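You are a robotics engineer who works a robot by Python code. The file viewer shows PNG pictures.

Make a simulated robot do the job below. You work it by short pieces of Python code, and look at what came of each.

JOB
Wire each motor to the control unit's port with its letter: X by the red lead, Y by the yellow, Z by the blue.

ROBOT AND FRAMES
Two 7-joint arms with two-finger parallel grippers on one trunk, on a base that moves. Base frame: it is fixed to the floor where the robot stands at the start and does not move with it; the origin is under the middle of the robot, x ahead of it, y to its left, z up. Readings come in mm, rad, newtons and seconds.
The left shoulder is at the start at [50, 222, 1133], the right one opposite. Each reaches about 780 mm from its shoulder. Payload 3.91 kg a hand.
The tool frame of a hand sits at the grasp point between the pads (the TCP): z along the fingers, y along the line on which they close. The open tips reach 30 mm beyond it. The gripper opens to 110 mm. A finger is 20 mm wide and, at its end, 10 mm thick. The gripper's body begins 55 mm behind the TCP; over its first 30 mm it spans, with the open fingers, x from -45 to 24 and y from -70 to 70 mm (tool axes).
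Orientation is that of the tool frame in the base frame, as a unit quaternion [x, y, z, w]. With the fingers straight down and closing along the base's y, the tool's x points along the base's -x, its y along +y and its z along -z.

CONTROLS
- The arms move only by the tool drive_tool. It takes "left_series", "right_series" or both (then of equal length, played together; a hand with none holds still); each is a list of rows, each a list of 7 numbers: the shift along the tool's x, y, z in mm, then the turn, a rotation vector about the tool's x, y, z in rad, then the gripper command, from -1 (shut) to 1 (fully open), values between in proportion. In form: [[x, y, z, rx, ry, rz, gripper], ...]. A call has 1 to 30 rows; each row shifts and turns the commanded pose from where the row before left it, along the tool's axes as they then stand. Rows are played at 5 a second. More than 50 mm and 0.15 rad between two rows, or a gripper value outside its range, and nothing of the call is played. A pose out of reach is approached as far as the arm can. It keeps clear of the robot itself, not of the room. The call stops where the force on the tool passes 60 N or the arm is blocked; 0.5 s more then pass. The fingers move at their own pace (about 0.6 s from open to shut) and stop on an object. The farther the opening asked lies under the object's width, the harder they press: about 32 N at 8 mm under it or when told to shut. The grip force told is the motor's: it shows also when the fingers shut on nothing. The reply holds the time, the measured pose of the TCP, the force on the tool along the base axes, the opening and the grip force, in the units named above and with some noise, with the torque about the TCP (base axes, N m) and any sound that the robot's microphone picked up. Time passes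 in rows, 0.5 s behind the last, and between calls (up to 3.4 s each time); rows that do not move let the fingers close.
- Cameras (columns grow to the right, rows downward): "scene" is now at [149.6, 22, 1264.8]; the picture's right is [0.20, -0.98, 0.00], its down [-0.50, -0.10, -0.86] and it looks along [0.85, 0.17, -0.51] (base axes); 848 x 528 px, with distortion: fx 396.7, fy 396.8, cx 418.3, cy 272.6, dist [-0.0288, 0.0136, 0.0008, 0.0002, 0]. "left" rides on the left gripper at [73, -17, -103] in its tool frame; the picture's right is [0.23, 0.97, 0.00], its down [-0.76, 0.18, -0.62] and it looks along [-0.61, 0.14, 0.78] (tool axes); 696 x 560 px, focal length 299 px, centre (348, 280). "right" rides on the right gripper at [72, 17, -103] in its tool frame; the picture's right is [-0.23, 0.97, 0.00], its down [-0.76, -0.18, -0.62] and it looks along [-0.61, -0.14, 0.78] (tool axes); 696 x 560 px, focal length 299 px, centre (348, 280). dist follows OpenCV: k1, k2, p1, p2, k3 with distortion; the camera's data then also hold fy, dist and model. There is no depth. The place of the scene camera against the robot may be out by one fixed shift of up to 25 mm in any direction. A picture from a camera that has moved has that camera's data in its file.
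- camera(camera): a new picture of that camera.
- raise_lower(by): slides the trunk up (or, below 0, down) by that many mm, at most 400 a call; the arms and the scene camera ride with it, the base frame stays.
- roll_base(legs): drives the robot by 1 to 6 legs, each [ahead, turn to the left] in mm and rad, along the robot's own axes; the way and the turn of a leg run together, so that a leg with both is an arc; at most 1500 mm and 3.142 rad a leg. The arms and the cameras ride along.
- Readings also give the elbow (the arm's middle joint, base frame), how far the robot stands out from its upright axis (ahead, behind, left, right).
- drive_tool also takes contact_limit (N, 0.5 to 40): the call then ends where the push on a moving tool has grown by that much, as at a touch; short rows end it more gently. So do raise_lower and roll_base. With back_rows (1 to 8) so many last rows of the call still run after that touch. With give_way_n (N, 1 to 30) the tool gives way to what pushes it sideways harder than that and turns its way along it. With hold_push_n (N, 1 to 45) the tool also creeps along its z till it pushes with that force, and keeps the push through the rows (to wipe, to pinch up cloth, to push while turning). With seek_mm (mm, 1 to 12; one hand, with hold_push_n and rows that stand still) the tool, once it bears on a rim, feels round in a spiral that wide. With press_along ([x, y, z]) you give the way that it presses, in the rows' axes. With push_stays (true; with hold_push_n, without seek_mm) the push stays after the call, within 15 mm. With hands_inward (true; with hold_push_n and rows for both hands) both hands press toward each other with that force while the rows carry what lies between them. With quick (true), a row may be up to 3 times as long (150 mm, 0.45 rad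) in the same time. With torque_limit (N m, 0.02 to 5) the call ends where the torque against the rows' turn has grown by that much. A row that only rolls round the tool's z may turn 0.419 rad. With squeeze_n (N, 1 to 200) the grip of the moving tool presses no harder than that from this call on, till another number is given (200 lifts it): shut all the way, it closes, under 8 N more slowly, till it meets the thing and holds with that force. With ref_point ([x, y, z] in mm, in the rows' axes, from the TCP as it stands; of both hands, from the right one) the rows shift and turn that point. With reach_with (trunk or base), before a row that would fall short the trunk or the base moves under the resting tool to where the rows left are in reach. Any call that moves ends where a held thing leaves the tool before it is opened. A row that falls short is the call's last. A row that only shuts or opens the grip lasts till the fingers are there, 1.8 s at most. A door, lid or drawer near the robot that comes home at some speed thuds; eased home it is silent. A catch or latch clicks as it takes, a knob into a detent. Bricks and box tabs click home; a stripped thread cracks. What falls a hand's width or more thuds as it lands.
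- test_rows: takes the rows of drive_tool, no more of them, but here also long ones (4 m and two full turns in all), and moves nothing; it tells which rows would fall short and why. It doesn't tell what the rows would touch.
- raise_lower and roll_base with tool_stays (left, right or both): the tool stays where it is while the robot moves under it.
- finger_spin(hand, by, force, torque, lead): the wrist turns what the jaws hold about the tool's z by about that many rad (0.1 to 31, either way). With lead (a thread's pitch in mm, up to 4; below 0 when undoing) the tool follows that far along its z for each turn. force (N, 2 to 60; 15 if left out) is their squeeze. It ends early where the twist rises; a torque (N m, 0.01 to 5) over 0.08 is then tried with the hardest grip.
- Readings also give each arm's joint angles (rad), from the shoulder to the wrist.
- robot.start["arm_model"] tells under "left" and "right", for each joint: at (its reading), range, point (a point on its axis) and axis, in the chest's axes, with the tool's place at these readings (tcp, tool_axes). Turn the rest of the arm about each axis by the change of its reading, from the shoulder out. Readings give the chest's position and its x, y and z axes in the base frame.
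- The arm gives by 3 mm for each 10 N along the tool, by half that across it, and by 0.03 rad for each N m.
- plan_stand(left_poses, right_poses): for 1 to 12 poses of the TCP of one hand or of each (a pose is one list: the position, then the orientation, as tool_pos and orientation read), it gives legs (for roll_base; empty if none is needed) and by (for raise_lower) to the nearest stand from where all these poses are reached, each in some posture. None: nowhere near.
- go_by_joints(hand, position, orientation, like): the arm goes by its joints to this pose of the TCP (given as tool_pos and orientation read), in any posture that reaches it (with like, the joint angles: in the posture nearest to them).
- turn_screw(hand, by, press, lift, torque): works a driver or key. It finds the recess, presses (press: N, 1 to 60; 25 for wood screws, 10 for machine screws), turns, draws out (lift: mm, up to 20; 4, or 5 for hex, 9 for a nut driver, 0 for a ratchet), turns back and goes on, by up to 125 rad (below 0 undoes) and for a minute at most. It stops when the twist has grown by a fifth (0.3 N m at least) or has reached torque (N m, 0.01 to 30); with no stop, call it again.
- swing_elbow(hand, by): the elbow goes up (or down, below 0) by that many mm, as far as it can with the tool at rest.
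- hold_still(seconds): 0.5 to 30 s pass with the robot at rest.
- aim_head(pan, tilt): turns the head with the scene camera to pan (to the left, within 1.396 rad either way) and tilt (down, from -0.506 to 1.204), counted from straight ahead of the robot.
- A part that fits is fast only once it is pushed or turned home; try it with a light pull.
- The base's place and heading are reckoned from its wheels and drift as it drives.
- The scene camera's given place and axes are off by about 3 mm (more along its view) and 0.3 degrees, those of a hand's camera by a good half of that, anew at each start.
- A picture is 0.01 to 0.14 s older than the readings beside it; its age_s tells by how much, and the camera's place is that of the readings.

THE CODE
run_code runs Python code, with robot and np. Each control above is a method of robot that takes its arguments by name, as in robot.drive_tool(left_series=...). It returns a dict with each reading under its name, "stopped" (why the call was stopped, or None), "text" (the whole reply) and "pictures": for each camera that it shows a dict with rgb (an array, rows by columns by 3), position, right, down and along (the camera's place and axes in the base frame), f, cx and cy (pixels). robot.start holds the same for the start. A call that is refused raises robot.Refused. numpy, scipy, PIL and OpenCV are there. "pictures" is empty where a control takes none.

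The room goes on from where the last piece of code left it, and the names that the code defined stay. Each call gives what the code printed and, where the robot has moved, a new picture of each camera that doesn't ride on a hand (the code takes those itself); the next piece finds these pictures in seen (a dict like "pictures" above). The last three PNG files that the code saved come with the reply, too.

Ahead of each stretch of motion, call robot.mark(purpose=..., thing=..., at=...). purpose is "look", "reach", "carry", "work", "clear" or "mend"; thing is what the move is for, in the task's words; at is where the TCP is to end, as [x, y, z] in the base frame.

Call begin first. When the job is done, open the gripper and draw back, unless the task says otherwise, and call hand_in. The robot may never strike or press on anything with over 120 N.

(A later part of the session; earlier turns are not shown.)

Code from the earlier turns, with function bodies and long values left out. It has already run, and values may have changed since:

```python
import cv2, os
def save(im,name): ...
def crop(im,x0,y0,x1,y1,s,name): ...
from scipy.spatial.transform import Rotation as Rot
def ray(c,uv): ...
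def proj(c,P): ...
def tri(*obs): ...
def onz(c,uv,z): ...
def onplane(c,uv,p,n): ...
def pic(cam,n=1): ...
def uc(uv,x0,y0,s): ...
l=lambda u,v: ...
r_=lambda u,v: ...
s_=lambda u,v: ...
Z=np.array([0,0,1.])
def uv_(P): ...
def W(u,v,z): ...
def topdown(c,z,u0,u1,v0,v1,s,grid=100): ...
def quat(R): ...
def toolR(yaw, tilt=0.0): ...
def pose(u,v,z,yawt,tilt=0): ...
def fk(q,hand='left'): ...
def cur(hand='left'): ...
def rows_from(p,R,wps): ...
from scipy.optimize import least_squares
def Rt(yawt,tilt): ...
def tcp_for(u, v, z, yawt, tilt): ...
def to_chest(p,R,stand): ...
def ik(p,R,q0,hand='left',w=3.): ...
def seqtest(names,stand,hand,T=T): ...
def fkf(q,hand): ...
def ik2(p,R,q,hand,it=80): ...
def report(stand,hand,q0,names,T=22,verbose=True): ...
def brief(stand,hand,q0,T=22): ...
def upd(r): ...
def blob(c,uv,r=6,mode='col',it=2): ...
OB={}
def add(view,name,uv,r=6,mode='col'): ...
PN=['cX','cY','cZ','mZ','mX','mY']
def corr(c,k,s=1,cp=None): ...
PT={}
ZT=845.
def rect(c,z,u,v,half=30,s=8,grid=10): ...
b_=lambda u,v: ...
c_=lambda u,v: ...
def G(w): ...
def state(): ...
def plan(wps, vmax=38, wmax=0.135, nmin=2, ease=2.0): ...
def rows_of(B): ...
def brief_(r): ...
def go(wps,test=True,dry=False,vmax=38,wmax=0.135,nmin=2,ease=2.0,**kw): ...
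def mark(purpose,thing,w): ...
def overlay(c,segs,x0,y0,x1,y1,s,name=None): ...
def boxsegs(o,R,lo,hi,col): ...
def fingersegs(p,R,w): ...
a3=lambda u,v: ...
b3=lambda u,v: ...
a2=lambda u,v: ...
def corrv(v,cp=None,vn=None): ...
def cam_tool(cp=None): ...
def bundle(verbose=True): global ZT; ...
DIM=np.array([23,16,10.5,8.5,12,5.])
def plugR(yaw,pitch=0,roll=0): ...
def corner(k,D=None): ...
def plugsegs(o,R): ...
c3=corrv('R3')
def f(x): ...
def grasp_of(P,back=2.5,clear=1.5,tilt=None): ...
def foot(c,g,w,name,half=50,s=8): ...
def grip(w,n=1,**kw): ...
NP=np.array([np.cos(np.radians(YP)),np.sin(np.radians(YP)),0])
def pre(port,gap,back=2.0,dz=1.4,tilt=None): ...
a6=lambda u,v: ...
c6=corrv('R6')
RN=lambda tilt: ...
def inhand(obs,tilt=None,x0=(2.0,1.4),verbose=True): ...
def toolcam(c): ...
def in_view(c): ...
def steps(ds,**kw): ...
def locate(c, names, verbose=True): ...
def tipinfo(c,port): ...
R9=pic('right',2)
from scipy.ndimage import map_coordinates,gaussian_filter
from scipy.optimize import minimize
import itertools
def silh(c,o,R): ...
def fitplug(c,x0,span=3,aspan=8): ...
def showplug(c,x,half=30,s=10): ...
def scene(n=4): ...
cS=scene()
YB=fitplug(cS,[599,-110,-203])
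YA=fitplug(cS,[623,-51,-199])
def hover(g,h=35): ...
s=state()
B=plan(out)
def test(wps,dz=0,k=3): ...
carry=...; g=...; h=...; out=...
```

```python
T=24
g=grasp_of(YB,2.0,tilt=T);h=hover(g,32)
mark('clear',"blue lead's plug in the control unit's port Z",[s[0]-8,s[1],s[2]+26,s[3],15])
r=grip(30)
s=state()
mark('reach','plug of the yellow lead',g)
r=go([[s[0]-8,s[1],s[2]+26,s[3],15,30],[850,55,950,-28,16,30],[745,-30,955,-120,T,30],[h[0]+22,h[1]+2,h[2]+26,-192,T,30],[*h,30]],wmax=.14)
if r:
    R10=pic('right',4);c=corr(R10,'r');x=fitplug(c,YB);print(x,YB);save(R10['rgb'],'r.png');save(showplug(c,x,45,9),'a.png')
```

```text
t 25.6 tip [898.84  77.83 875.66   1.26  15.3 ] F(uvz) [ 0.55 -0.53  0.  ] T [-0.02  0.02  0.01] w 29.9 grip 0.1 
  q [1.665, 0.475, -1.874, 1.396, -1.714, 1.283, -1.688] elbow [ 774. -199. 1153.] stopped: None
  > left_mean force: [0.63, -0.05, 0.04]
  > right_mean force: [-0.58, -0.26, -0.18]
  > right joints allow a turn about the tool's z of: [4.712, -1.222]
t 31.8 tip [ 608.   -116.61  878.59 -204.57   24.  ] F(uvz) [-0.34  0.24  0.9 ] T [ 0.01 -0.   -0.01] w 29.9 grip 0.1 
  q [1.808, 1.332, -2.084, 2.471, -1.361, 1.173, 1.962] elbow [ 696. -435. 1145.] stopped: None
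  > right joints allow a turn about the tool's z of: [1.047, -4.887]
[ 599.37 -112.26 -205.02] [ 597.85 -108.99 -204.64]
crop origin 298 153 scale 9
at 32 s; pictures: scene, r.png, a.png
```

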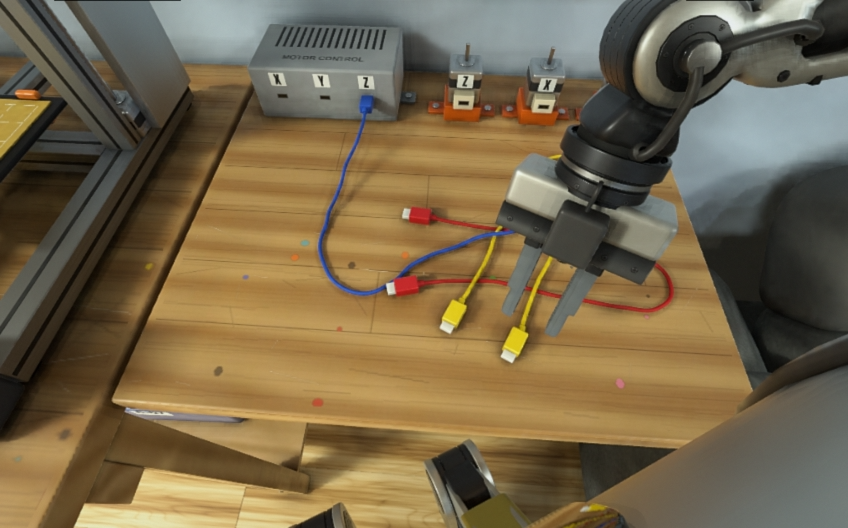

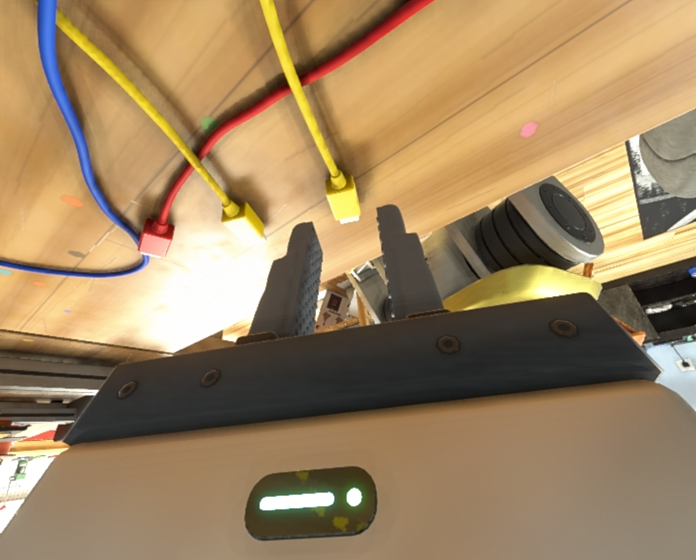

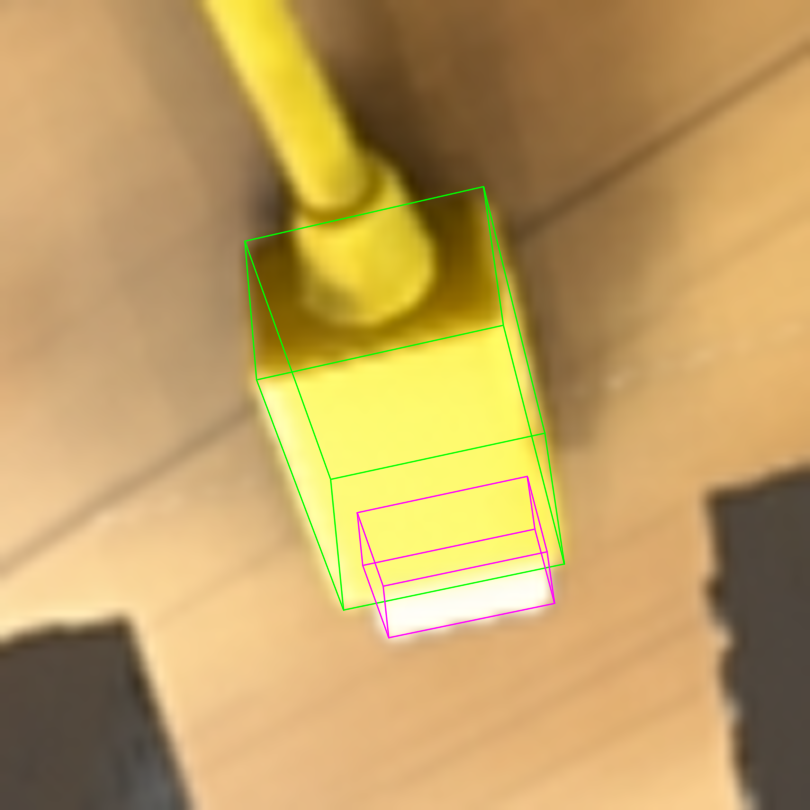

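```python
c2=corrv('S2')
PT['green']=onz(c2,blob(c2,b_(638,660),4),ZT);PT['orange2']=onz(corrv('R2'),c_(987,343),ZT)
cS=scene(); PT['orange2']=onz(cS,blob(cS,proj(cS,PT['orange2']),6),ZT)
def locate2(c,names,verbose=True,sig=1.2,ports=()):
    c0=corr(c,'r');ob={}
    for n in names:
        px=proj(c0,PT[n]);d=(PT[n]-c0['position'])@c0['along']
        if d<20: continue
        if n in PN: b=blob(c,px,int(np.clip((3000 if n[0]=='c' else 2100)/d,6,20)),'dark',3)
        else: b=blob(c,px,int(np.clip(2600/d,6,20)),'col',3)
        if b is not None and np.linalg.norm(b-px)<10: ob[n]=b
    p0,_=in_view(c0)
    def mk(x):
        o=dict(c0);R=Rot.from_rotvec(x[3:]).as_matrix();o['position']=p0+R@(c0['position']-p0)+x[:3]
        for k in('right','down','along'): o[k]=R@c0[k]
        return o
    def f(x): o=mk(x);return np.concatenate([(proj(o,PT[n])-b)/.7 for n,b in ob.items()]+[x/np.r_[sig,sig,sig,.003,.003,.003]])
    s=least_squares(f,np.zeros(6),x_scale=[1,1,1,.003,.003,.003],loss='soft_l1',f_scale=1.5)
    if verbose: print('located',uv_(s.x[:3]),s.x[3:]*1e3,{n:(e*.7).round(1) for n,e in zip(ob,s.fun[:-6].reshape(-1,2))})
    return mk(s.x)
c=locate2(R10,['pink','orange2','brown','orange','green','red2','violet'])
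x=fitplug(c,YB);print(x)
p,R=in_view(c);print('true tip',uv_(p+30*R[:,2]),'read',state())
p,R=in_view(corr(R10,'r'));print('cam tip',uv_(p+30*R[:,2]))
```

```text
scene offset [-1.19  0.72]
located [-0.61  1.31  2.12] [ 2.23  0.93 -1.95] {'pink': array([-0.1,  0.2]), 'red2': array([0.6, 0.1]), 'violet': array([-0.6,  0.1])}
[ 596.76 -109.45 -204.62]
true tip [ 604.91 -115.5   878.82] read [ 608.   -116.61  878.59 -204.57   24.  ]
cam tip [ 605.51 -116.91  876.69]
at 32 s; pictures: none, as the robot has not moved
```

```python
def descend(c,x,T,back=1.8,w=27,thing=''):
    p,R=in_view(c);off=state()[:3]-uv_(p+30*R[:,2])
    g=grasp_of(x,back,tilt=T);g[:3]+=off;print('aim',g)
    mark('reach',thing,g)
    r=go([[*hover(g,14),w],[*g,w]],vmax=12,contact_limit=6)
    return r,g
r,g=descend(c,x,24,1.5,30,'plug of the yellow lead')
R11=pic('right',2);crop(R11['rgb'],280,170,440,320,5,'a.png')
```

```text
aim [ 601.21 -111.18  846.61 -204.62   24.  ]
t 34.1 tip [ 603.43 -111.23  846.   -204.46   24.01] F(uvz) [0.06 0.73 0.1 ] T [0.02 0.02 0.03] w 29.9 grip 0.2 
  q [1.766, 1.257, -2.19, 2.445, -1.468, 1.051, 1.988] elbow [ 711. -419. 1143.] stopped: None
  > right joints allow a turn about the tool's z of: [1.047, -4.887]
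at 34 s; pictures: scene, a.png
```

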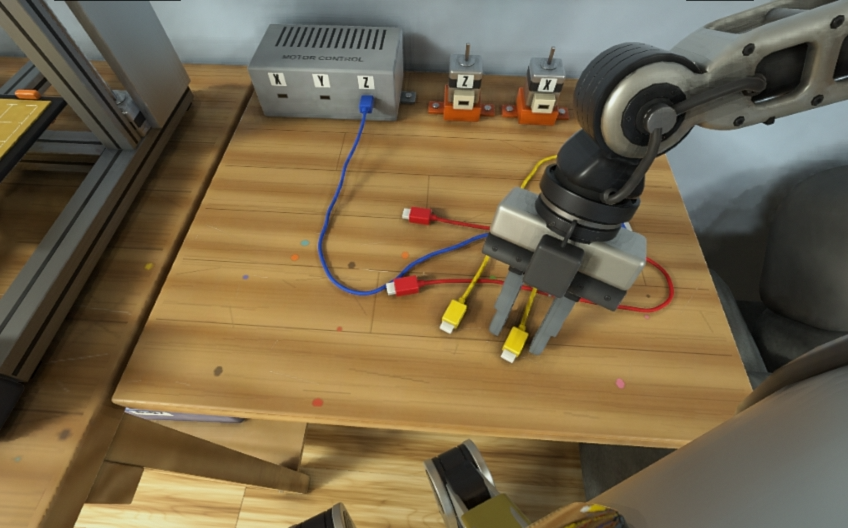

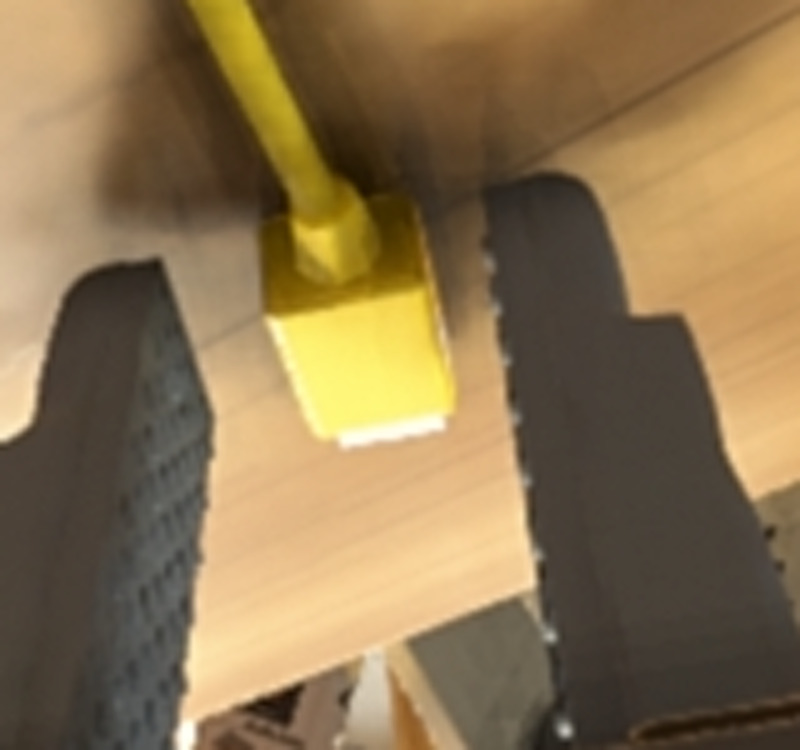

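```python
def relplug(im,x,names=('pink','red2','violet','brown','orange2','green','dark','orange','teal')):
    c=locate2(im,names);x=fitplug(c,x,2,4);p,R=in_view(c);t=uv_(p+30*R[:,2])
    a=np.radians(x[2]);d=np.r_[x[:2],ZT+DIM[2]/2]-t
    rel=np.array([d[0]*np.cos(a)+d[1]*np.sin(a),-d[0]*np.sin(a)+d[1]*np.cos(a),d[2]]);print('plug',x,'centre rel fingertips (fwd,left,up)',rel)
    return c,x,rel
c,x,rel=relplug(R11,x);save(showplug(c,x,45,9),'a.png')
```

```text
located [0.14 1.99 0.08] [ 2.09  0.22 -3.36] {'pink': array([-0.2,  0.1]), 'red2': array([ 1. , -0.1]), 'violet': array([-0.8,  0.2])}
plug [ 596.69 -109.54 -204.49] centre rel fingertips (fwd,left,up) [2.15 1.24 0.4 ]
crop origin 307 189 scale 9
at 34 s; pictures: a.png
```

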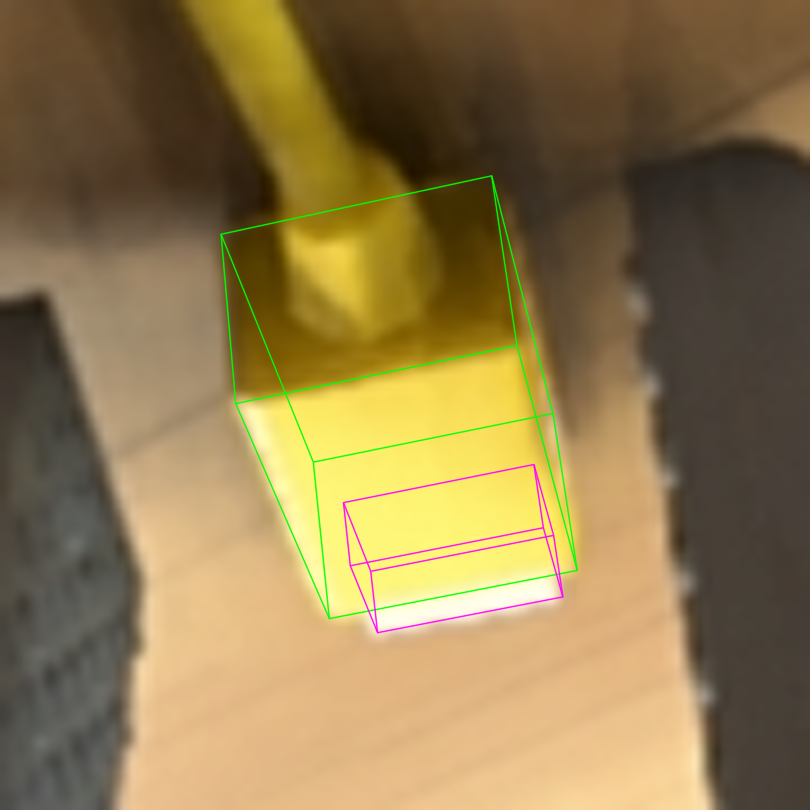

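```python
r=grip(0,2)
if 13.5<r['right_gripper_width']<16:
    R12=pic('right',2);crop(R12['rgb'],290,180,430,320,6,'b.png')
    T=24;w=pre('cY',10,2.1,0.3,T)
    mark('carry',"yellow lead's plug to the control unit's port Y",pre('cY',-8,2.1,.3,T))
    r=go([[635,-115,897,-192,T,0],[695,-130,970,-148,T,0],[755,-125,1000,-98,T,0],[800,-60,990,-50,T,0],[842,80,930,-8,T,0],[*w,0]],wmax=.14)
    if r:
        R13=pic('right',4);save(R13['rgb'],'r.png');crop(R13['rgb'],290,180,430,320,8,'a.png')
```

```text
t 34.9 tip [ 603.46 -111.14  846.   -204.46   24.01] F(uvz) [-0.4   0.37  0.  ] T [ 0.   -0.02  0.01] w 15.1 grip 32.0 
  q [1.766, 1.257, -2.19, 2.445, -1.468, 1.052, 1.99] elbow [ 711. -419. 1143.] stopped: None
  > left_mean force: [-0.09, -0.01, -0.23]
  > right_mean force: [0.04, -0.23, 0.26]
  > right joints allow a turn about the tool's z of: [1.047, -4.887]
t 41.1 tip [877.84 135.53 879.76   0.89  23.83] F(uvz) [0.53 0.55 0.  ] T [-0.   -0.01  0.01] w 15.1 grip 32.3 
  q [1.707, 0.278, -1.958, 1.368, -1.801, 1.262, -1.477] elbow [ 759. -141. 1166.] stopped: None
  > right joints allow a turn about the tool's z of: [4.887, -1.396]
at 41 s; pictures: scene, b.png, r.png, a.png
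```

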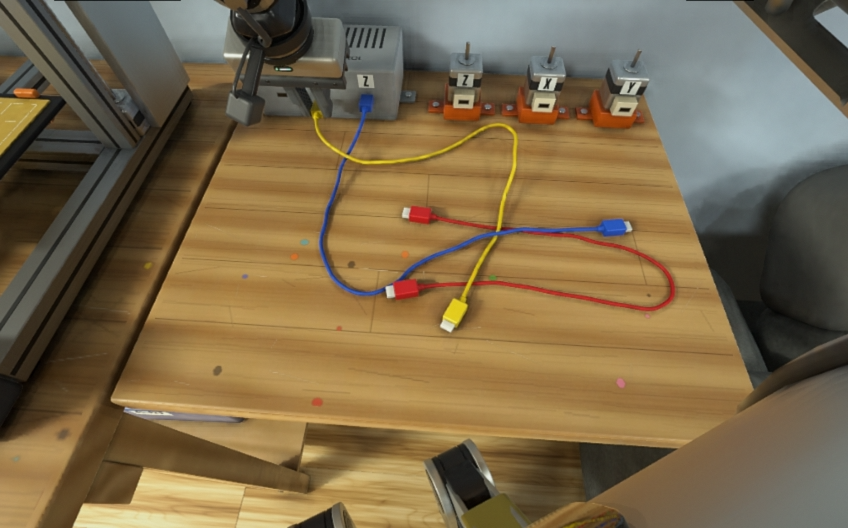

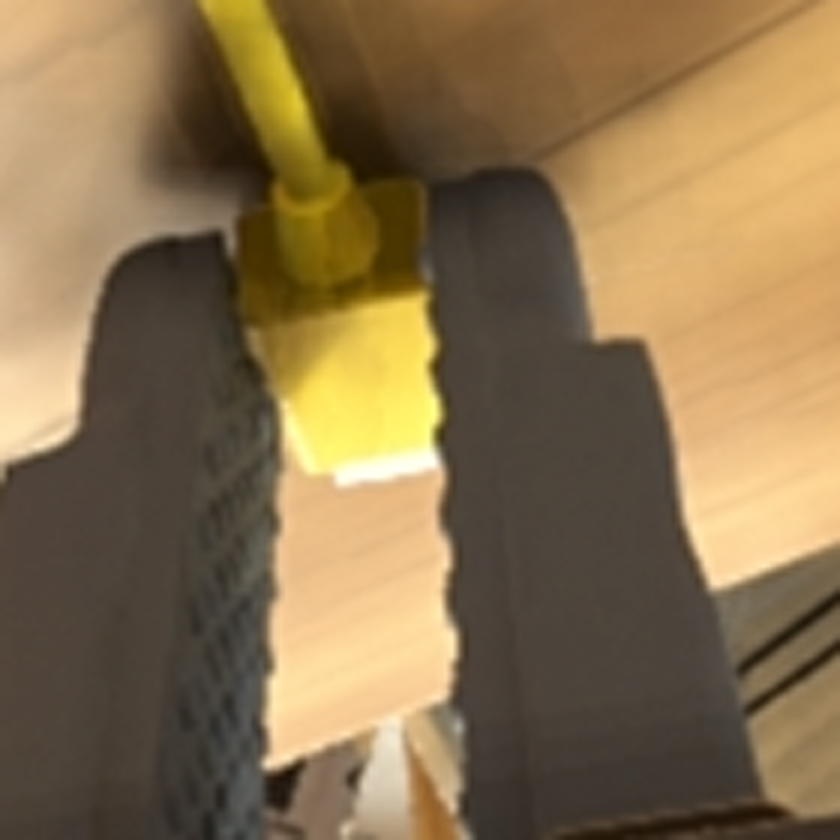

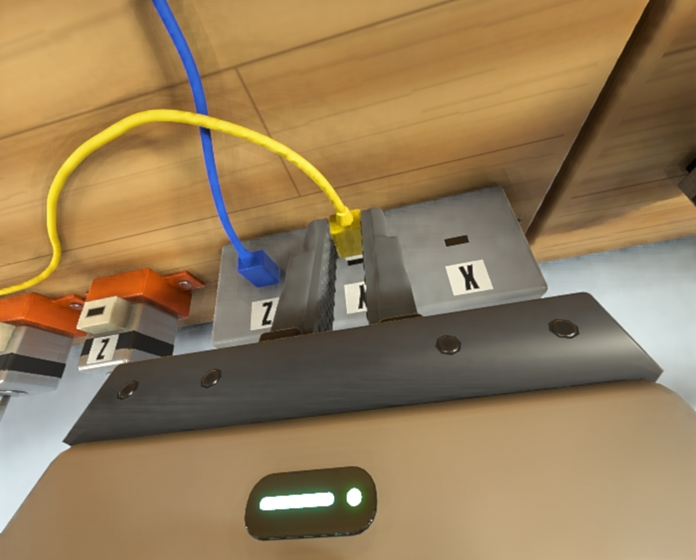

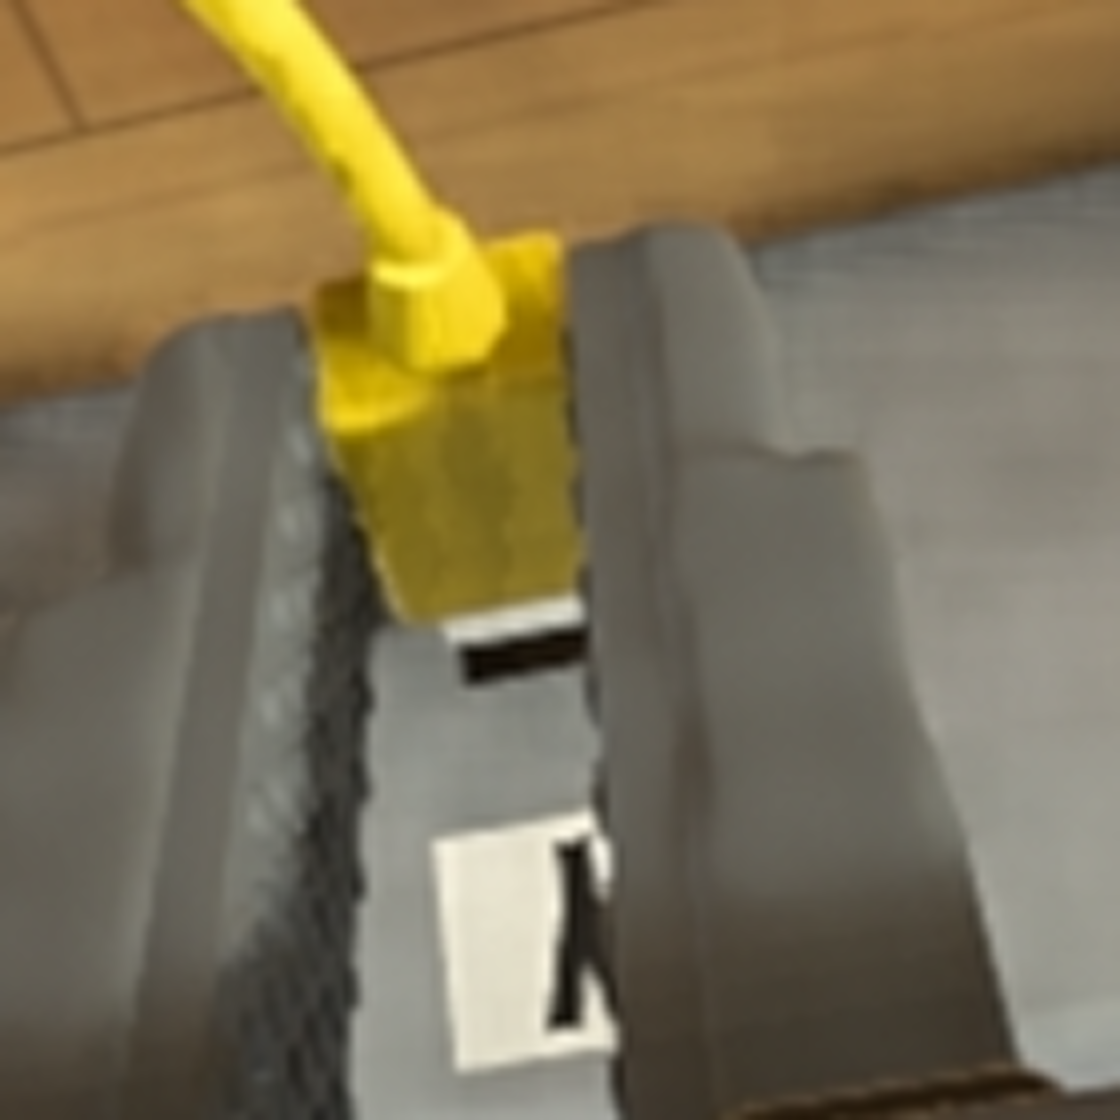

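```python
YP=1.15;NP=np.array([np.cos(np.radians(YP)),np.sin(np.radians(YP)),0]);SP=np.array([-NP[1],NP[0],0]);Nw=W(*NP)
P0=W(912.2,79.65,877.5)
for n in('cX','cY','mZ','mX'):
    P=onplane(c6,OB[('R6',n)],P0,Nw);print(n,uv_(P),uv_(PT[n]));PT[n]=P
PT['mY']=onplane(c3,OB[('R3','mY')],P0,Nw);print(uv_(PT['mY']))
def locate3(c,names,port,corners,sig=1.2):
    c0=corr(c,'r');ob=[]
    for n in names:
        px=proj(c0,PT[n]);d=(PT[n]-c0['position'])@c0['along']
        b=blob(c,px,int(np.clip((2600 if n[0]=='c' else 1800)/d,6,20)),'dark',3)
        if b is not None and np.linalg.norm(b-px)<8: ob.append((n,PT[n],b))
    for k,px in corners.items(): ob.append((k,PT[port]+W(*SP)*6.4*{'l':1,'r':-1}[k[0]]+Z*2.62*{'t':1,'b':-1}[k[1]],np.array(px)))
    p0,_=in_view(c0)
    def mk(x):
        o=dict(c0);R=Rot.from_rotvec(x[3:]).as_matrix();o['position']=p0+R@(c0['position']-p0)+x[:3]
        for k in('right','down','along'): o[k]=R@c0[k]
        return o
    def f(x): o=mk(x);return np.concatenate([(proj(o,P)-b)/.3 for n,P,b in ob]+[x/np.r_[sig,sig,sig,.003,.003,.003]])
    s=least_squares(f,np.zeros(6),x_scale=[1,1,1,.003,.003,.003])
    print('located',uv_(s.x[:3]),s.x[3:]*1e3,{o[0]:(e*.3).round(1) for o,e in zip(ob,s.fun[:-6].reshape(-1,2))})
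    return mk(s.x)
HP=inhand(dict(Rrb=a6(312,288),Rlb=a6(558,230),Rrt=a6(324,440),Frt=a6(405,627),Trt=a6(446,648)),24,(2.15,.4))
c=locate3(R13,['cX','mZ'],'cY',dict(rt=a6(466,689)));e,ax=tipinfo(c,'cY')
def portsegs(n):
    C=[PT[n]+W(*SP)*6.4*a+Z*2.62*b for a,b in((1,1),(1,-1),(-1,-1),(-1,1))];return [(C[i],C[i-1],(0,255,255)) for i in range(4)]
def showin(c,name='a.png'):
    p,R=in_view(c);overlay(c,plugsegs(p+R@HP[0],R@HP[1])+sum([portsegs(n) for n in PN],[]),290,180,430,320,8,name)
showin(c)
```

```text
cX [909.87 195.47 877.33] [910.12 195.62 877.17]
cY [911.04 137.67 877.32] [910.18 137.29 877.94]
mZ [914.75 -47.2  877.35] [915.2  -47.63 877.11]
mX [ 916.86 -152.67  877.26] [ 916.87 -152.6   877.36]
[ 918.97 -257.41  877.85]
in hand [ 1.84 -0.08  0.94 -0.59  0.44 -0.18] res 0.743161042322015
located [ 1.26 -0.24  1.78] [ 0.12 -0.77 -0.25] {'cX': array([0. , 0.2]), 'mZ': array([0. , 0.1]), 'rt': array([-0. , -0.2])}
tip rel port (depth,left,up) [-11.08   0.43   3.25] yaw,pitch [-0.93  0.27]
at 41 s; pictures: a.png
```

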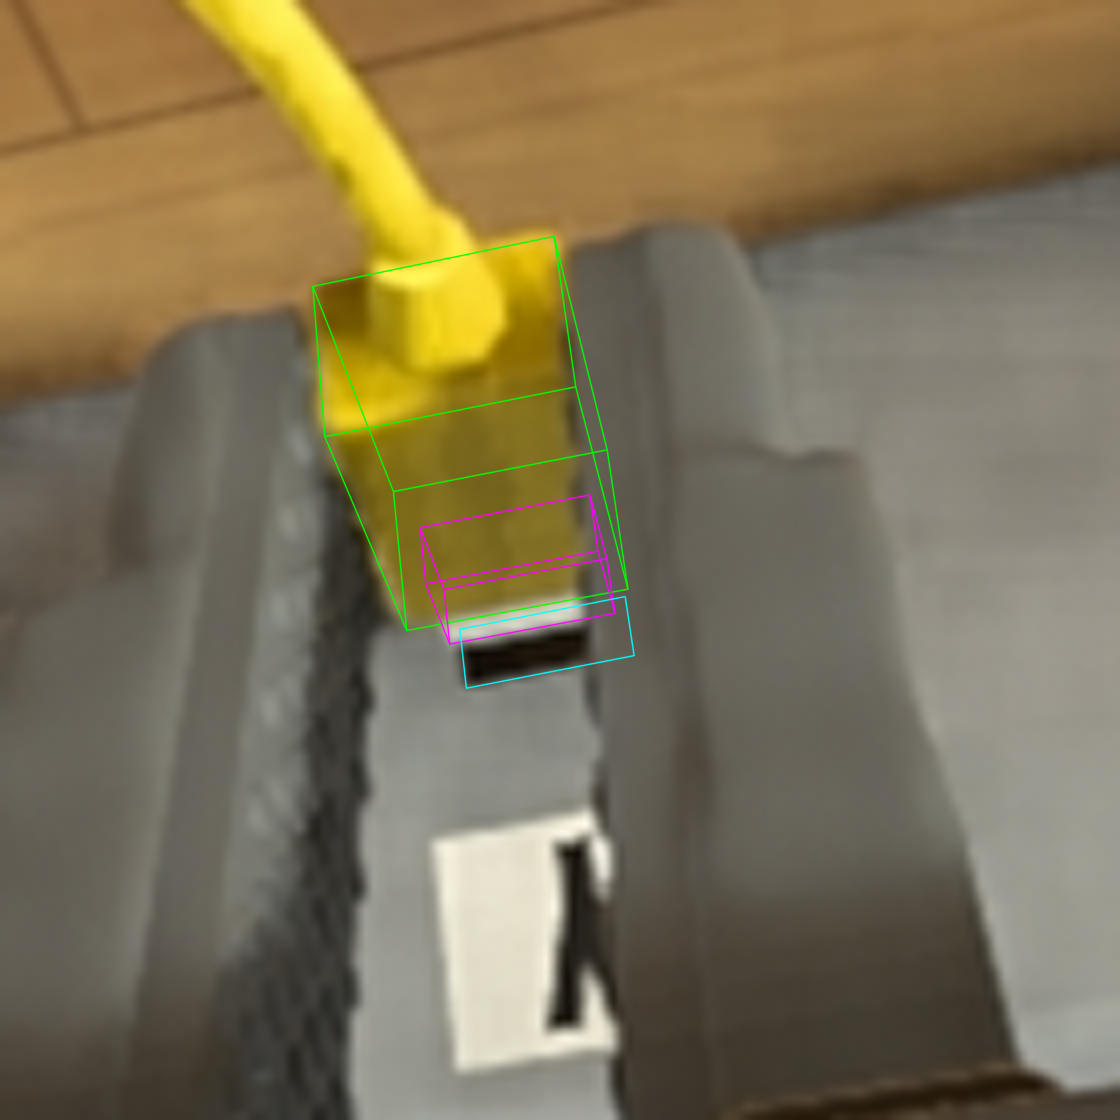

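```python
mark('work',"push the yellow lead's plug into the control unit's port Y",pre('cY',-8,2.1,.3,24))
AIM=np.array([0,.15,-.3])
cc=SP*(AIM[1]-e[1])+Z*(AIM[2]-e[2])
r=steps([NP*2.5+cc*.55,NP*3+cc*.45,NP*2.3])
R14=pic('right',3);c=locate3(R14,['cX','mZ'],'cY',{});e,ax=tipinfo(c,'cY');showin(c)
```

```text
t 42.0 tip [886.75 134.99 876.56   0.78  23.83] F(uvz) [1.06 0.24 0.7 ] T [0.   0.03 0.  ] w 15.1 grip 31.9 
  q [1.695, 0.276, -1.96, 1.337, -1.801, 1.25, -1.501] elbow [ 760. -140. 1163.] stopped: None
  > right joints allow a turn about the tool's z of: [4.887, -1.396]
located [-0.28 -0.85  1.9 ] [-0.61 -0.66 -1.41] {'cX': array([0., 0.]), 'mZ': array([-0.,  0.])}
tip rel port (depth,left,up) [-2.99 -0.13 -0.42] yaw,pitch [-1.08  0.3 ]
at 42 s; pictures: scene, a.png
```

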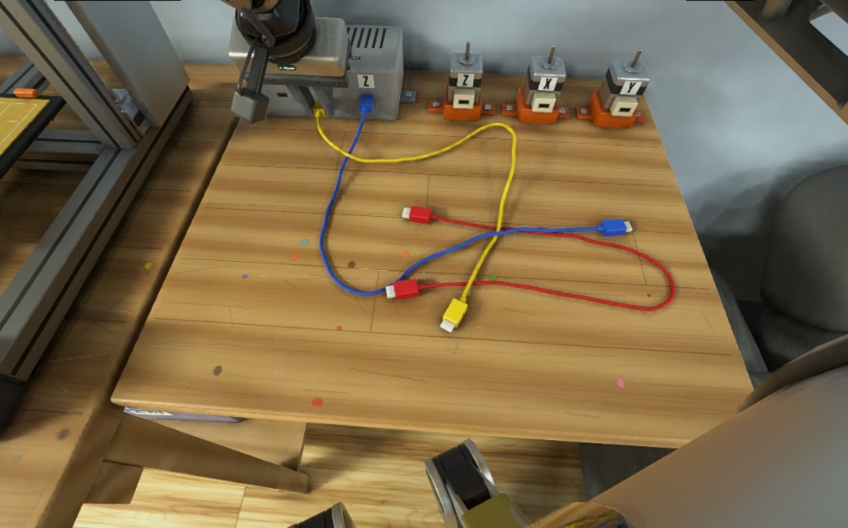

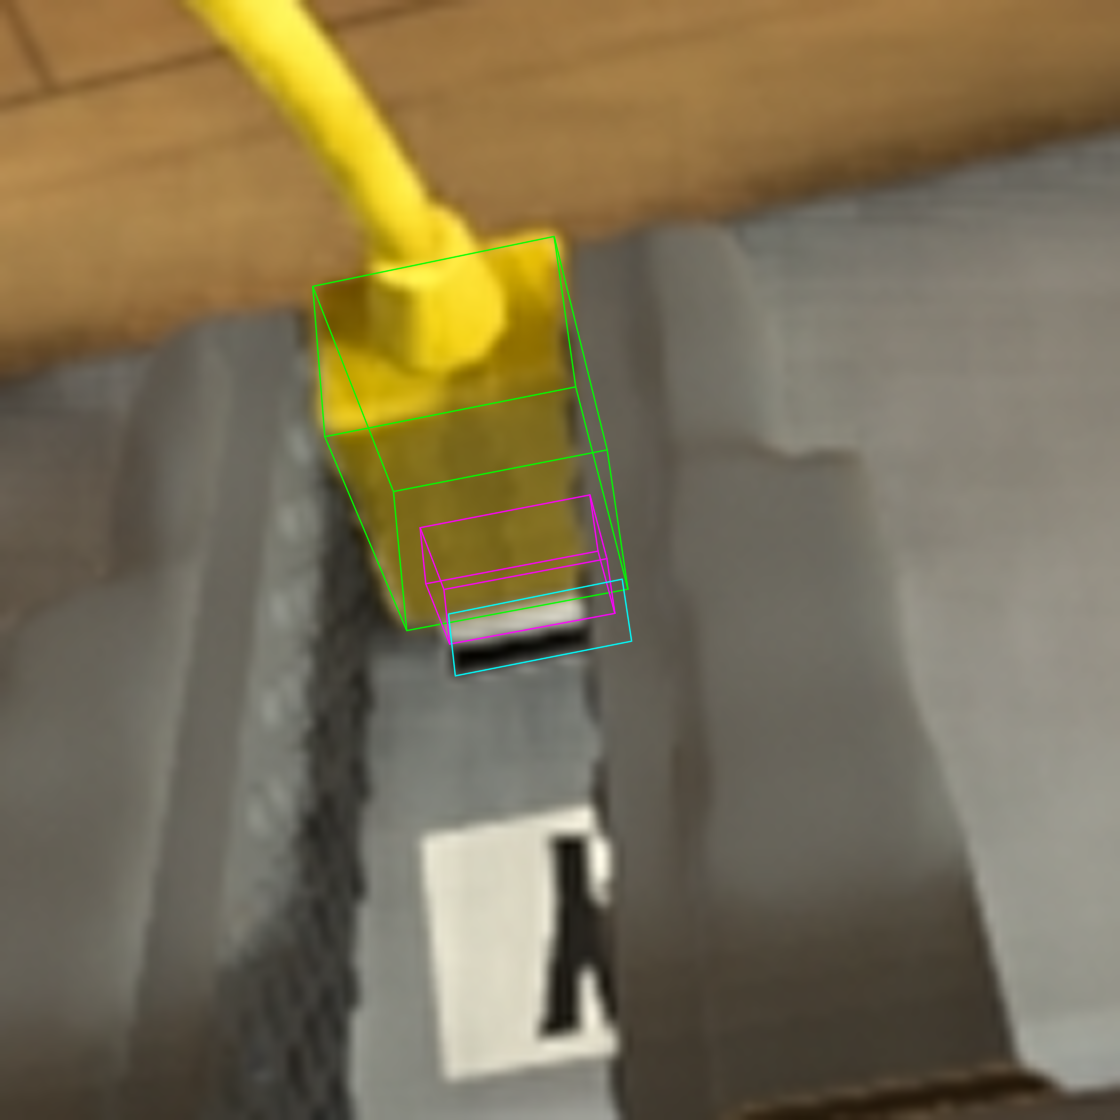

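```python
def push(e,extra=6.5):
    cc=SP*(AIM[1]-e[1])+Z*(AIM[2]-e[2]);n=int(np.ceil((8-e[0]+extra)/1.8));d=(8-e[0]+extra)/n
    return steps([NP*d+cc]+[NP*d]*(n-1),contact_limit=20)
r=push(e)
R15=pic('right',3);c=locate3(R15,['cX','mZ'],'cY',{});e,ax=tipinfo(c,'cY');showin(c)
```

```text
t 44.4 tip [896.78 136.1  875.52   0.8   23.17] F(uvz) [-12.82  -4.93   3.9 ] T [-0.13  0.25 -0.09] w 15.1 grip 32.0 
  q [1.682, 0.264, -1.951, 1.269, -1.777, 1.248, -1.562] elbow [ 762. -137. 1157.] stopped: None
  > right joints allow a turn about the tool's z of: [4.712, -1.396]
  > heard: snap
located [1.06 0.24 1.78] [ 0.11 -0.45  0.03] {'cX': array([0., 0.]), 'mZ': array([0., 0.])}
tip rel port (depth,left,up) [7.3 0.2 0.2] yaw,pitch [-1.08 -0.36]
at 44 s; pictures: scene, a.png
```

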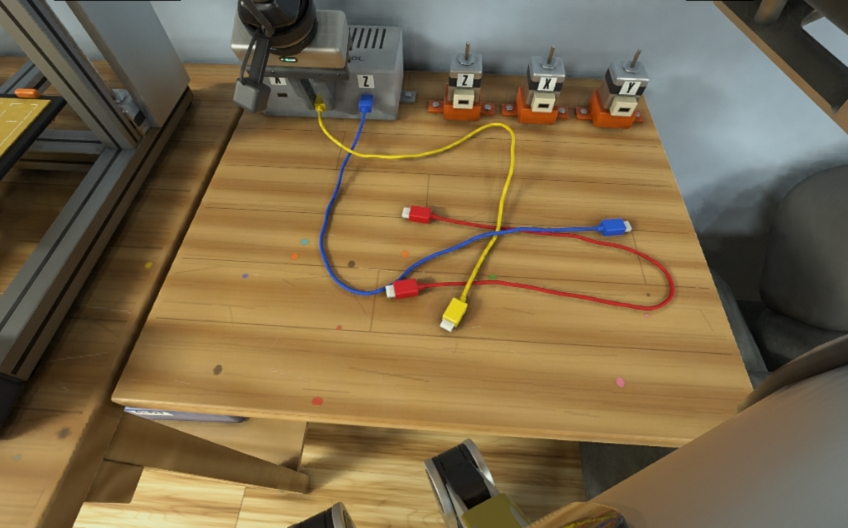

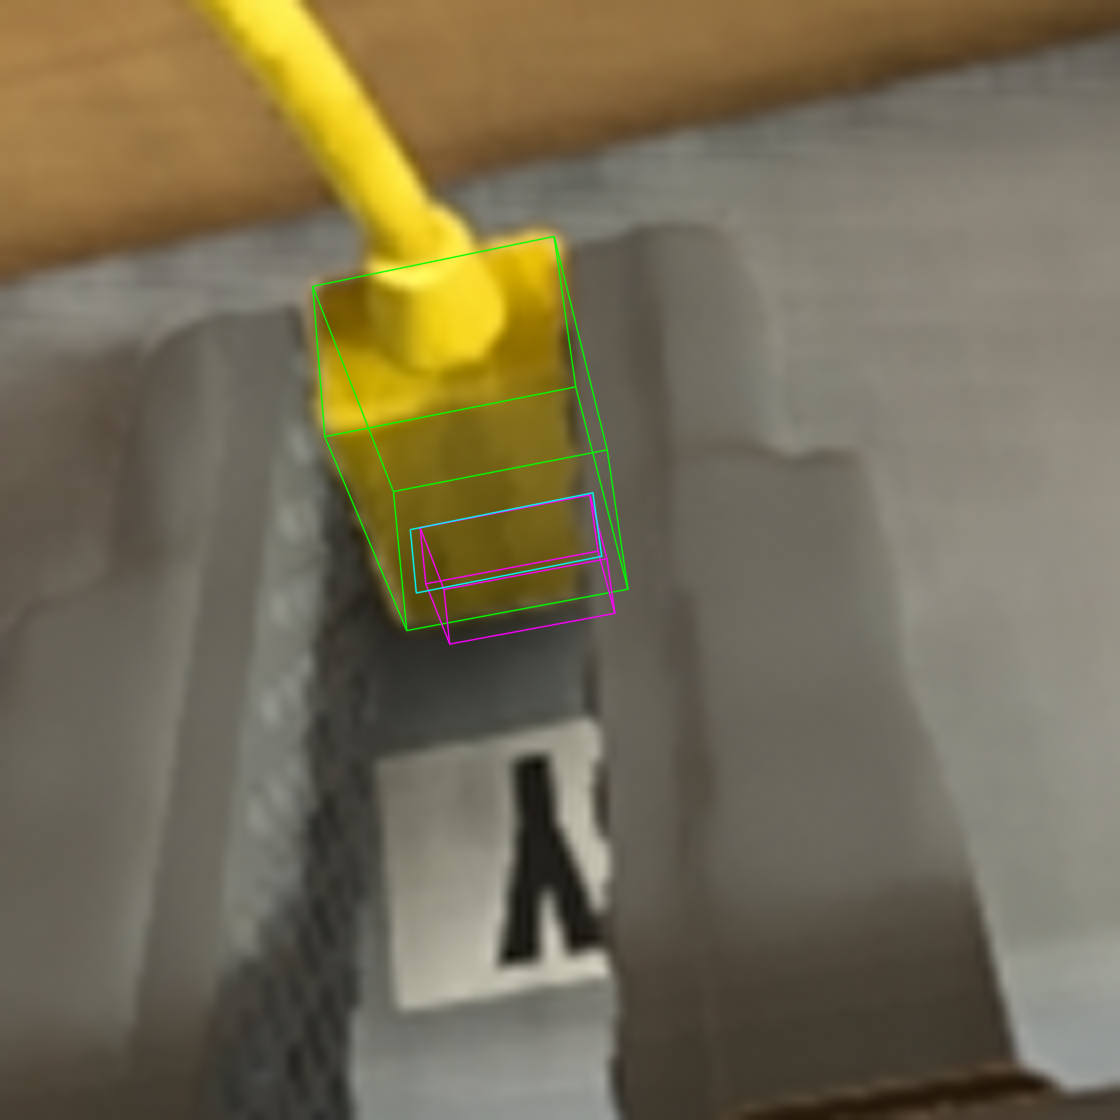

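```python
r=steps([-NP*3.2]*3+[NP*0])
c=locate3(pic('right',2),['cX','mZ'],'cY',{});e,ax=tipinfo(c,'cY')
cS=scene()
def guess(c,uv,yaw): return np.r_[uv_(onz(c,uv,ZT+7))[:2],yaw]
BB=fitplug(cS,guess(cS,(614,228),-85));print(BB)
save(showplug(cS,BB),'a.png');crop(cS['rgb'],290,90,690,350,4,'b.png')
```

```text
t 45.3 tip [896.82 135.36 875.48   0.78  24.41] F(uvz) [2.89 1.67 2.  ] T [-0.04 -0.1   0.06] w 15.1 grip 31.9 
  q [1.689, 0.271, -1.96, 1.302, -1.806, 1.243, -1.525] elbow [ 761. -142. 1161.] stopped: None
  > right joints allow a turn about the tool's z of: [5.061, -1.396]
located [ 0.49 -0.75  1.  ] [-0.47 -0.45 -0.26] {'cX': array([-0.,  0.]), 'mZ': array([-0.,  0.])}
tip rel port (depth,left,up) [7.11 0.11 0.4 ] yaw,pitch [-0.93  0.9 ]
scene offset [-1.15  0.77]
[ 746.22 -226.04  -80.11]
crop origin 583 197 scale 10
at 45 s; pictures: scene, a.png, b.png
```

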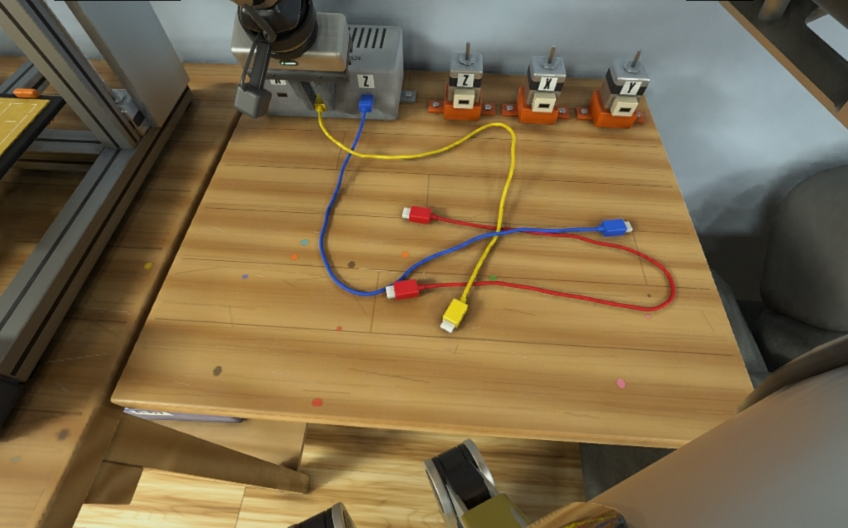

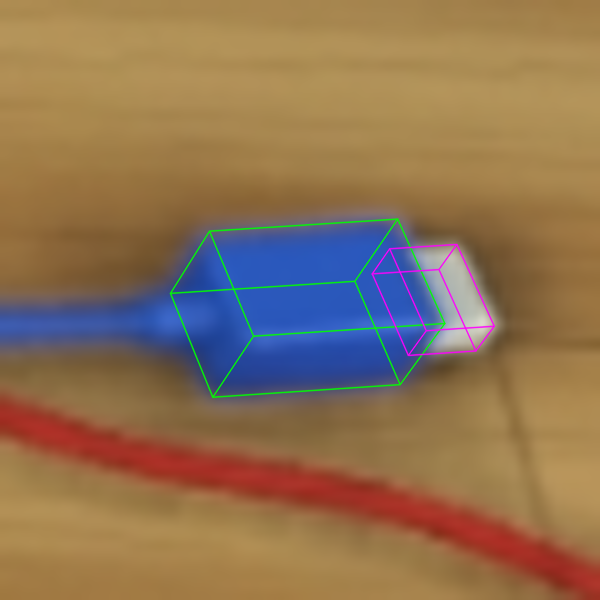

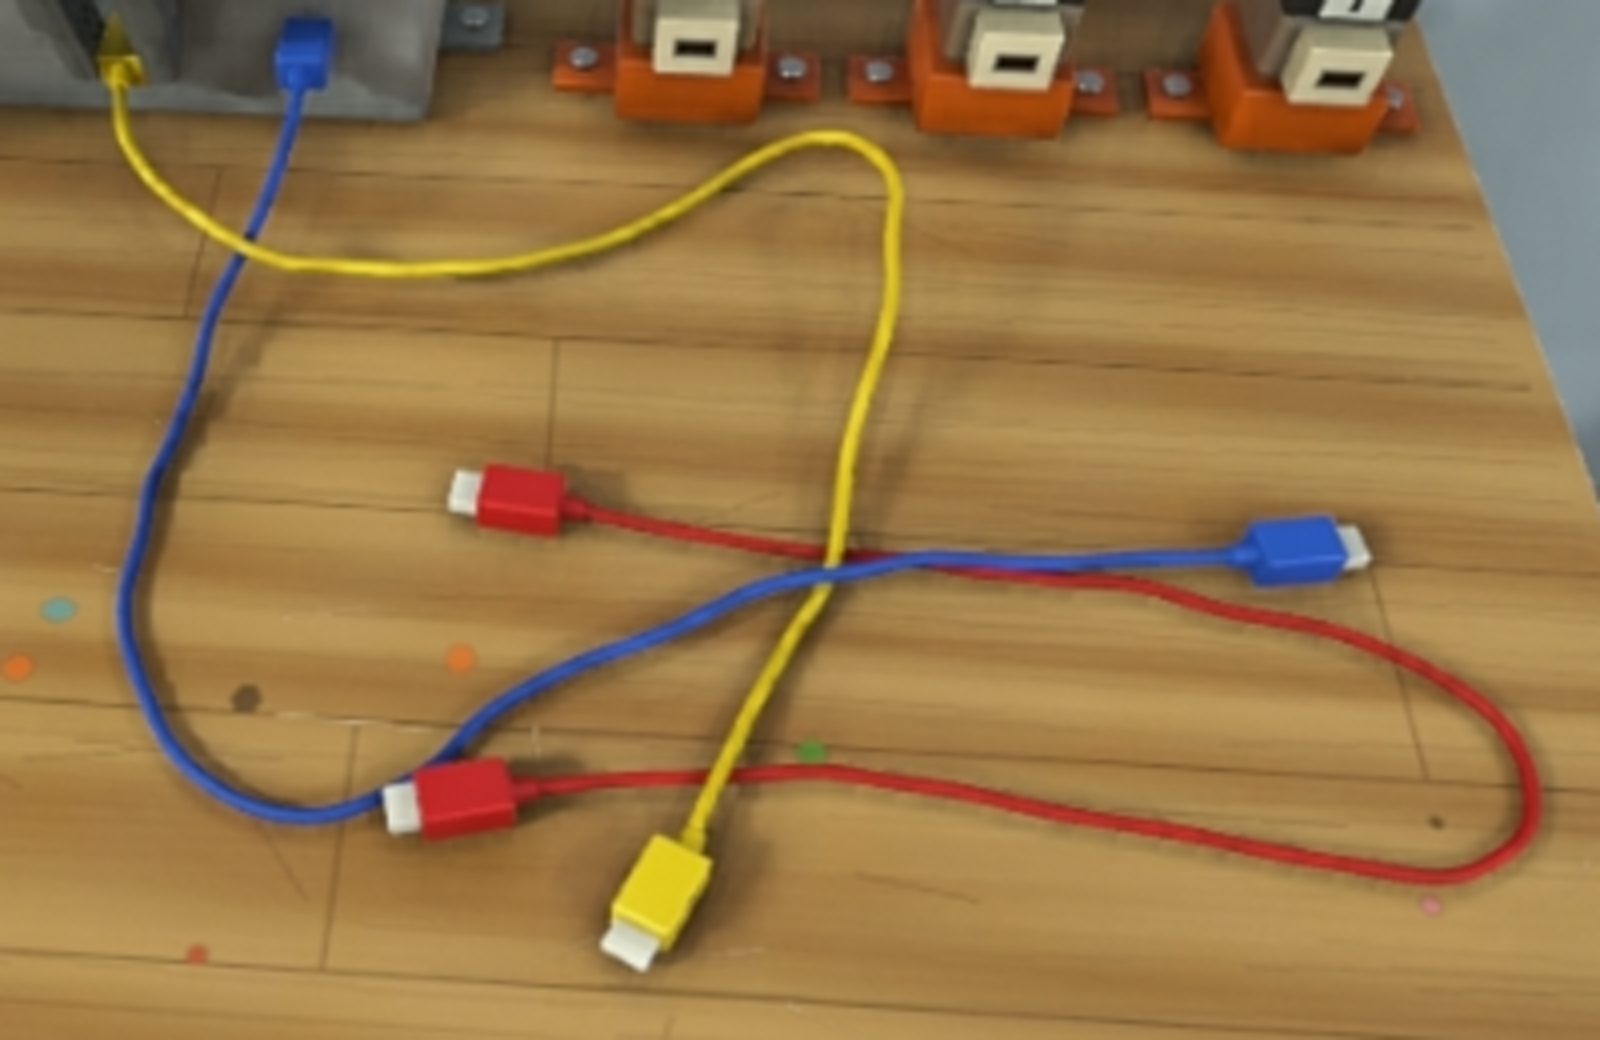

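```python
def cablepts(c,col,box=None):
    hsv=cv2.cvtColor(c['rgb'],cv2.COLOR_RGB2HSV).astype(int);h,s_,v=hsv[...,0],hsv[...,1],hsv[...,2]
    m={'y':(h>=23)&(h<=33)&(s_>170)&(v>120),'b':(h>100)&(h<125)&(s_>120),'r':((h<4)|(h>172))&(s_>150)}[col]
    return m
def curve3d(ca,pts,cb,col):
    m=cablepts(cb,col);dt=cv2.distanceTransform(m.astype(np.uint8),cv2.DIST_L2,3)-cv2.distanceTransform((~m).astype(np.uint8),cv2.DIST_L2,3)
    for uv in pts:
        zs=np.arange(ZT,ZT+110,.5);P=np.array([onz(ca,uv,z) for z in zs]);px=proj(cb,P)
        d=map_coordinates(dt,[px[:,1],px[:,0]],order=1,cval=-99);i=d.argmax()
        print(np.round(uv),uv_(P[i]).round(),'h',round(zs[i]-ZT),'fit',d[i].round(1))
b4=lambda u,v:uc((u,v),290,90,4)
curve3d(cS,[b4(*p) for p in [(160,190),(300,264),(450,268),(600,241),(700,195),(770,150),(830,135),(880,160),(893,230)]],c,'y')
g=grasp_of(BB,2,tilt=12);foot(cS,g,23,'a.png',40,8);save(c['rgb'],'r.png')
```

```text
[330. 137.] [805. 104. 900.] h 59 fit 5.7
[365. 156.] [824.  71. 858.] h 17 fit 3.7
[402. 157.] [832.  25. 853.] h 12 fit 6.1
[440. 150.] [856. -21. 846.] h 5 fit 4.4
[465. 138.] [885. -54. 843.] h 2 fit 3.4
[482. 127.] [896. -76. 855.] h 14 fit 3.6
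[497. 123.] [905. -96. 855.] h 14 fit -4.0
[510. 130.] [ 911. -115.  841.] h 0 fit -99.0
[513. 147.] [ 876. -118.  841.] h 0 fit -99.0
at 45 s; pictures: a.png, r.png
```

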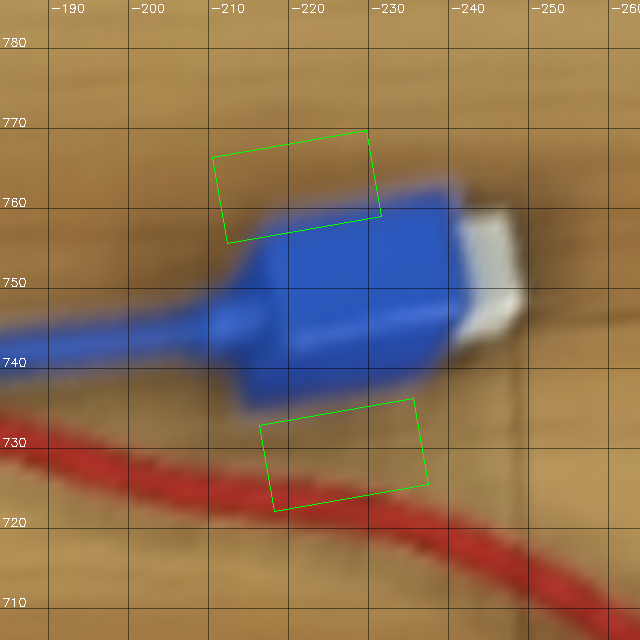

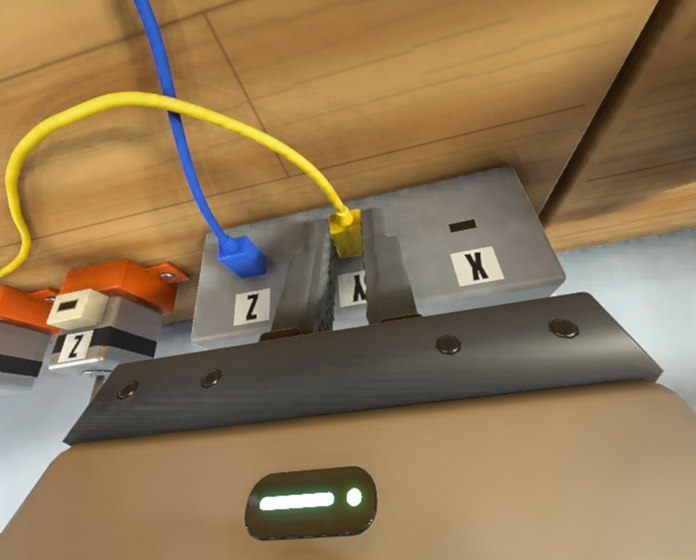

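```python
T=12
g=grasp_of(BB,2.0,2.5,T);h=hover(g,30)
s=state()
mark('clear',"yellow lead's plug in the control unit's port Y",[s[0]-10,s[1],s[2]+24,s[3],24])
r=grip(30);s=state()
mark('reach','free plug of the blue lead',g)
r=go([[s[0]-10,s[1],s[2]+24,s[3],24,30],[845,80,945,-16,20,30],[785,-110,940,-58,14,26],[h[0]+1,h[1]+12,h[2]+22,g[3]+3,T,23],[*h,23]],wmax=.14)
if r:
    R16=pic('right',4);c,x,rel=relplug(R16,BB,('dark','pink','pink2','mY'));save(R16['rgb'],'r.png');save(showplug(c,x,45,9),'a.png');foot(c,grasp_of(x,2,2.5,T),23,'b.png',40,8)
```

```text
t 46.3 tip [896.71 135.16 875.3    0.88  24.51] F(uvz) [ 0.09 -0.04  0.6 ] T [-0.   -0.01  0.  ] w 30.1 grip 0.1 
  q [1.689, 0.271, -1.962, 1.302, -1.808, 1.241, -1.527] elbow [ 761. -142. 1161.] stopped: None
  > left_mean force: [-0.1, 0.14, -0.03]
  > right_mean force: [0.4, 0.19, -0.17]
  > right joints allow a turn about the tool's z of: [5.061, -1.396]
t 49.7 tip [ 741.74 -217.53  877.53  -80.21   11.75] F(uvz) [ 1.41 -0.22  0.4 ] T [-0.01  0.   -0.01] w 24.4 grip 0.1 
  q [1.866, 1.415, -2.051, 2.337, -1.724, 1.604, -0.309] elbow [ 674. -450. 1144.] stopped: None
  > right joints allow a turn about the tool's z of: [3.316, -2.618]
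located [-0.59  1.31  2.33] [ 0.03  0.64 -0.39] {'pink': array([-0.2,  0. ]), 'mY': array([0.1, 0. ])}
plug [ 745.39 -226.29  -79.2 ] centre rel fingertips (fwd,left,up) [  9.59   1.9  -30.54]
crop origin 308 163 scale 9
at 50 s; pictures: scene, r.png, a.png, b.png
```

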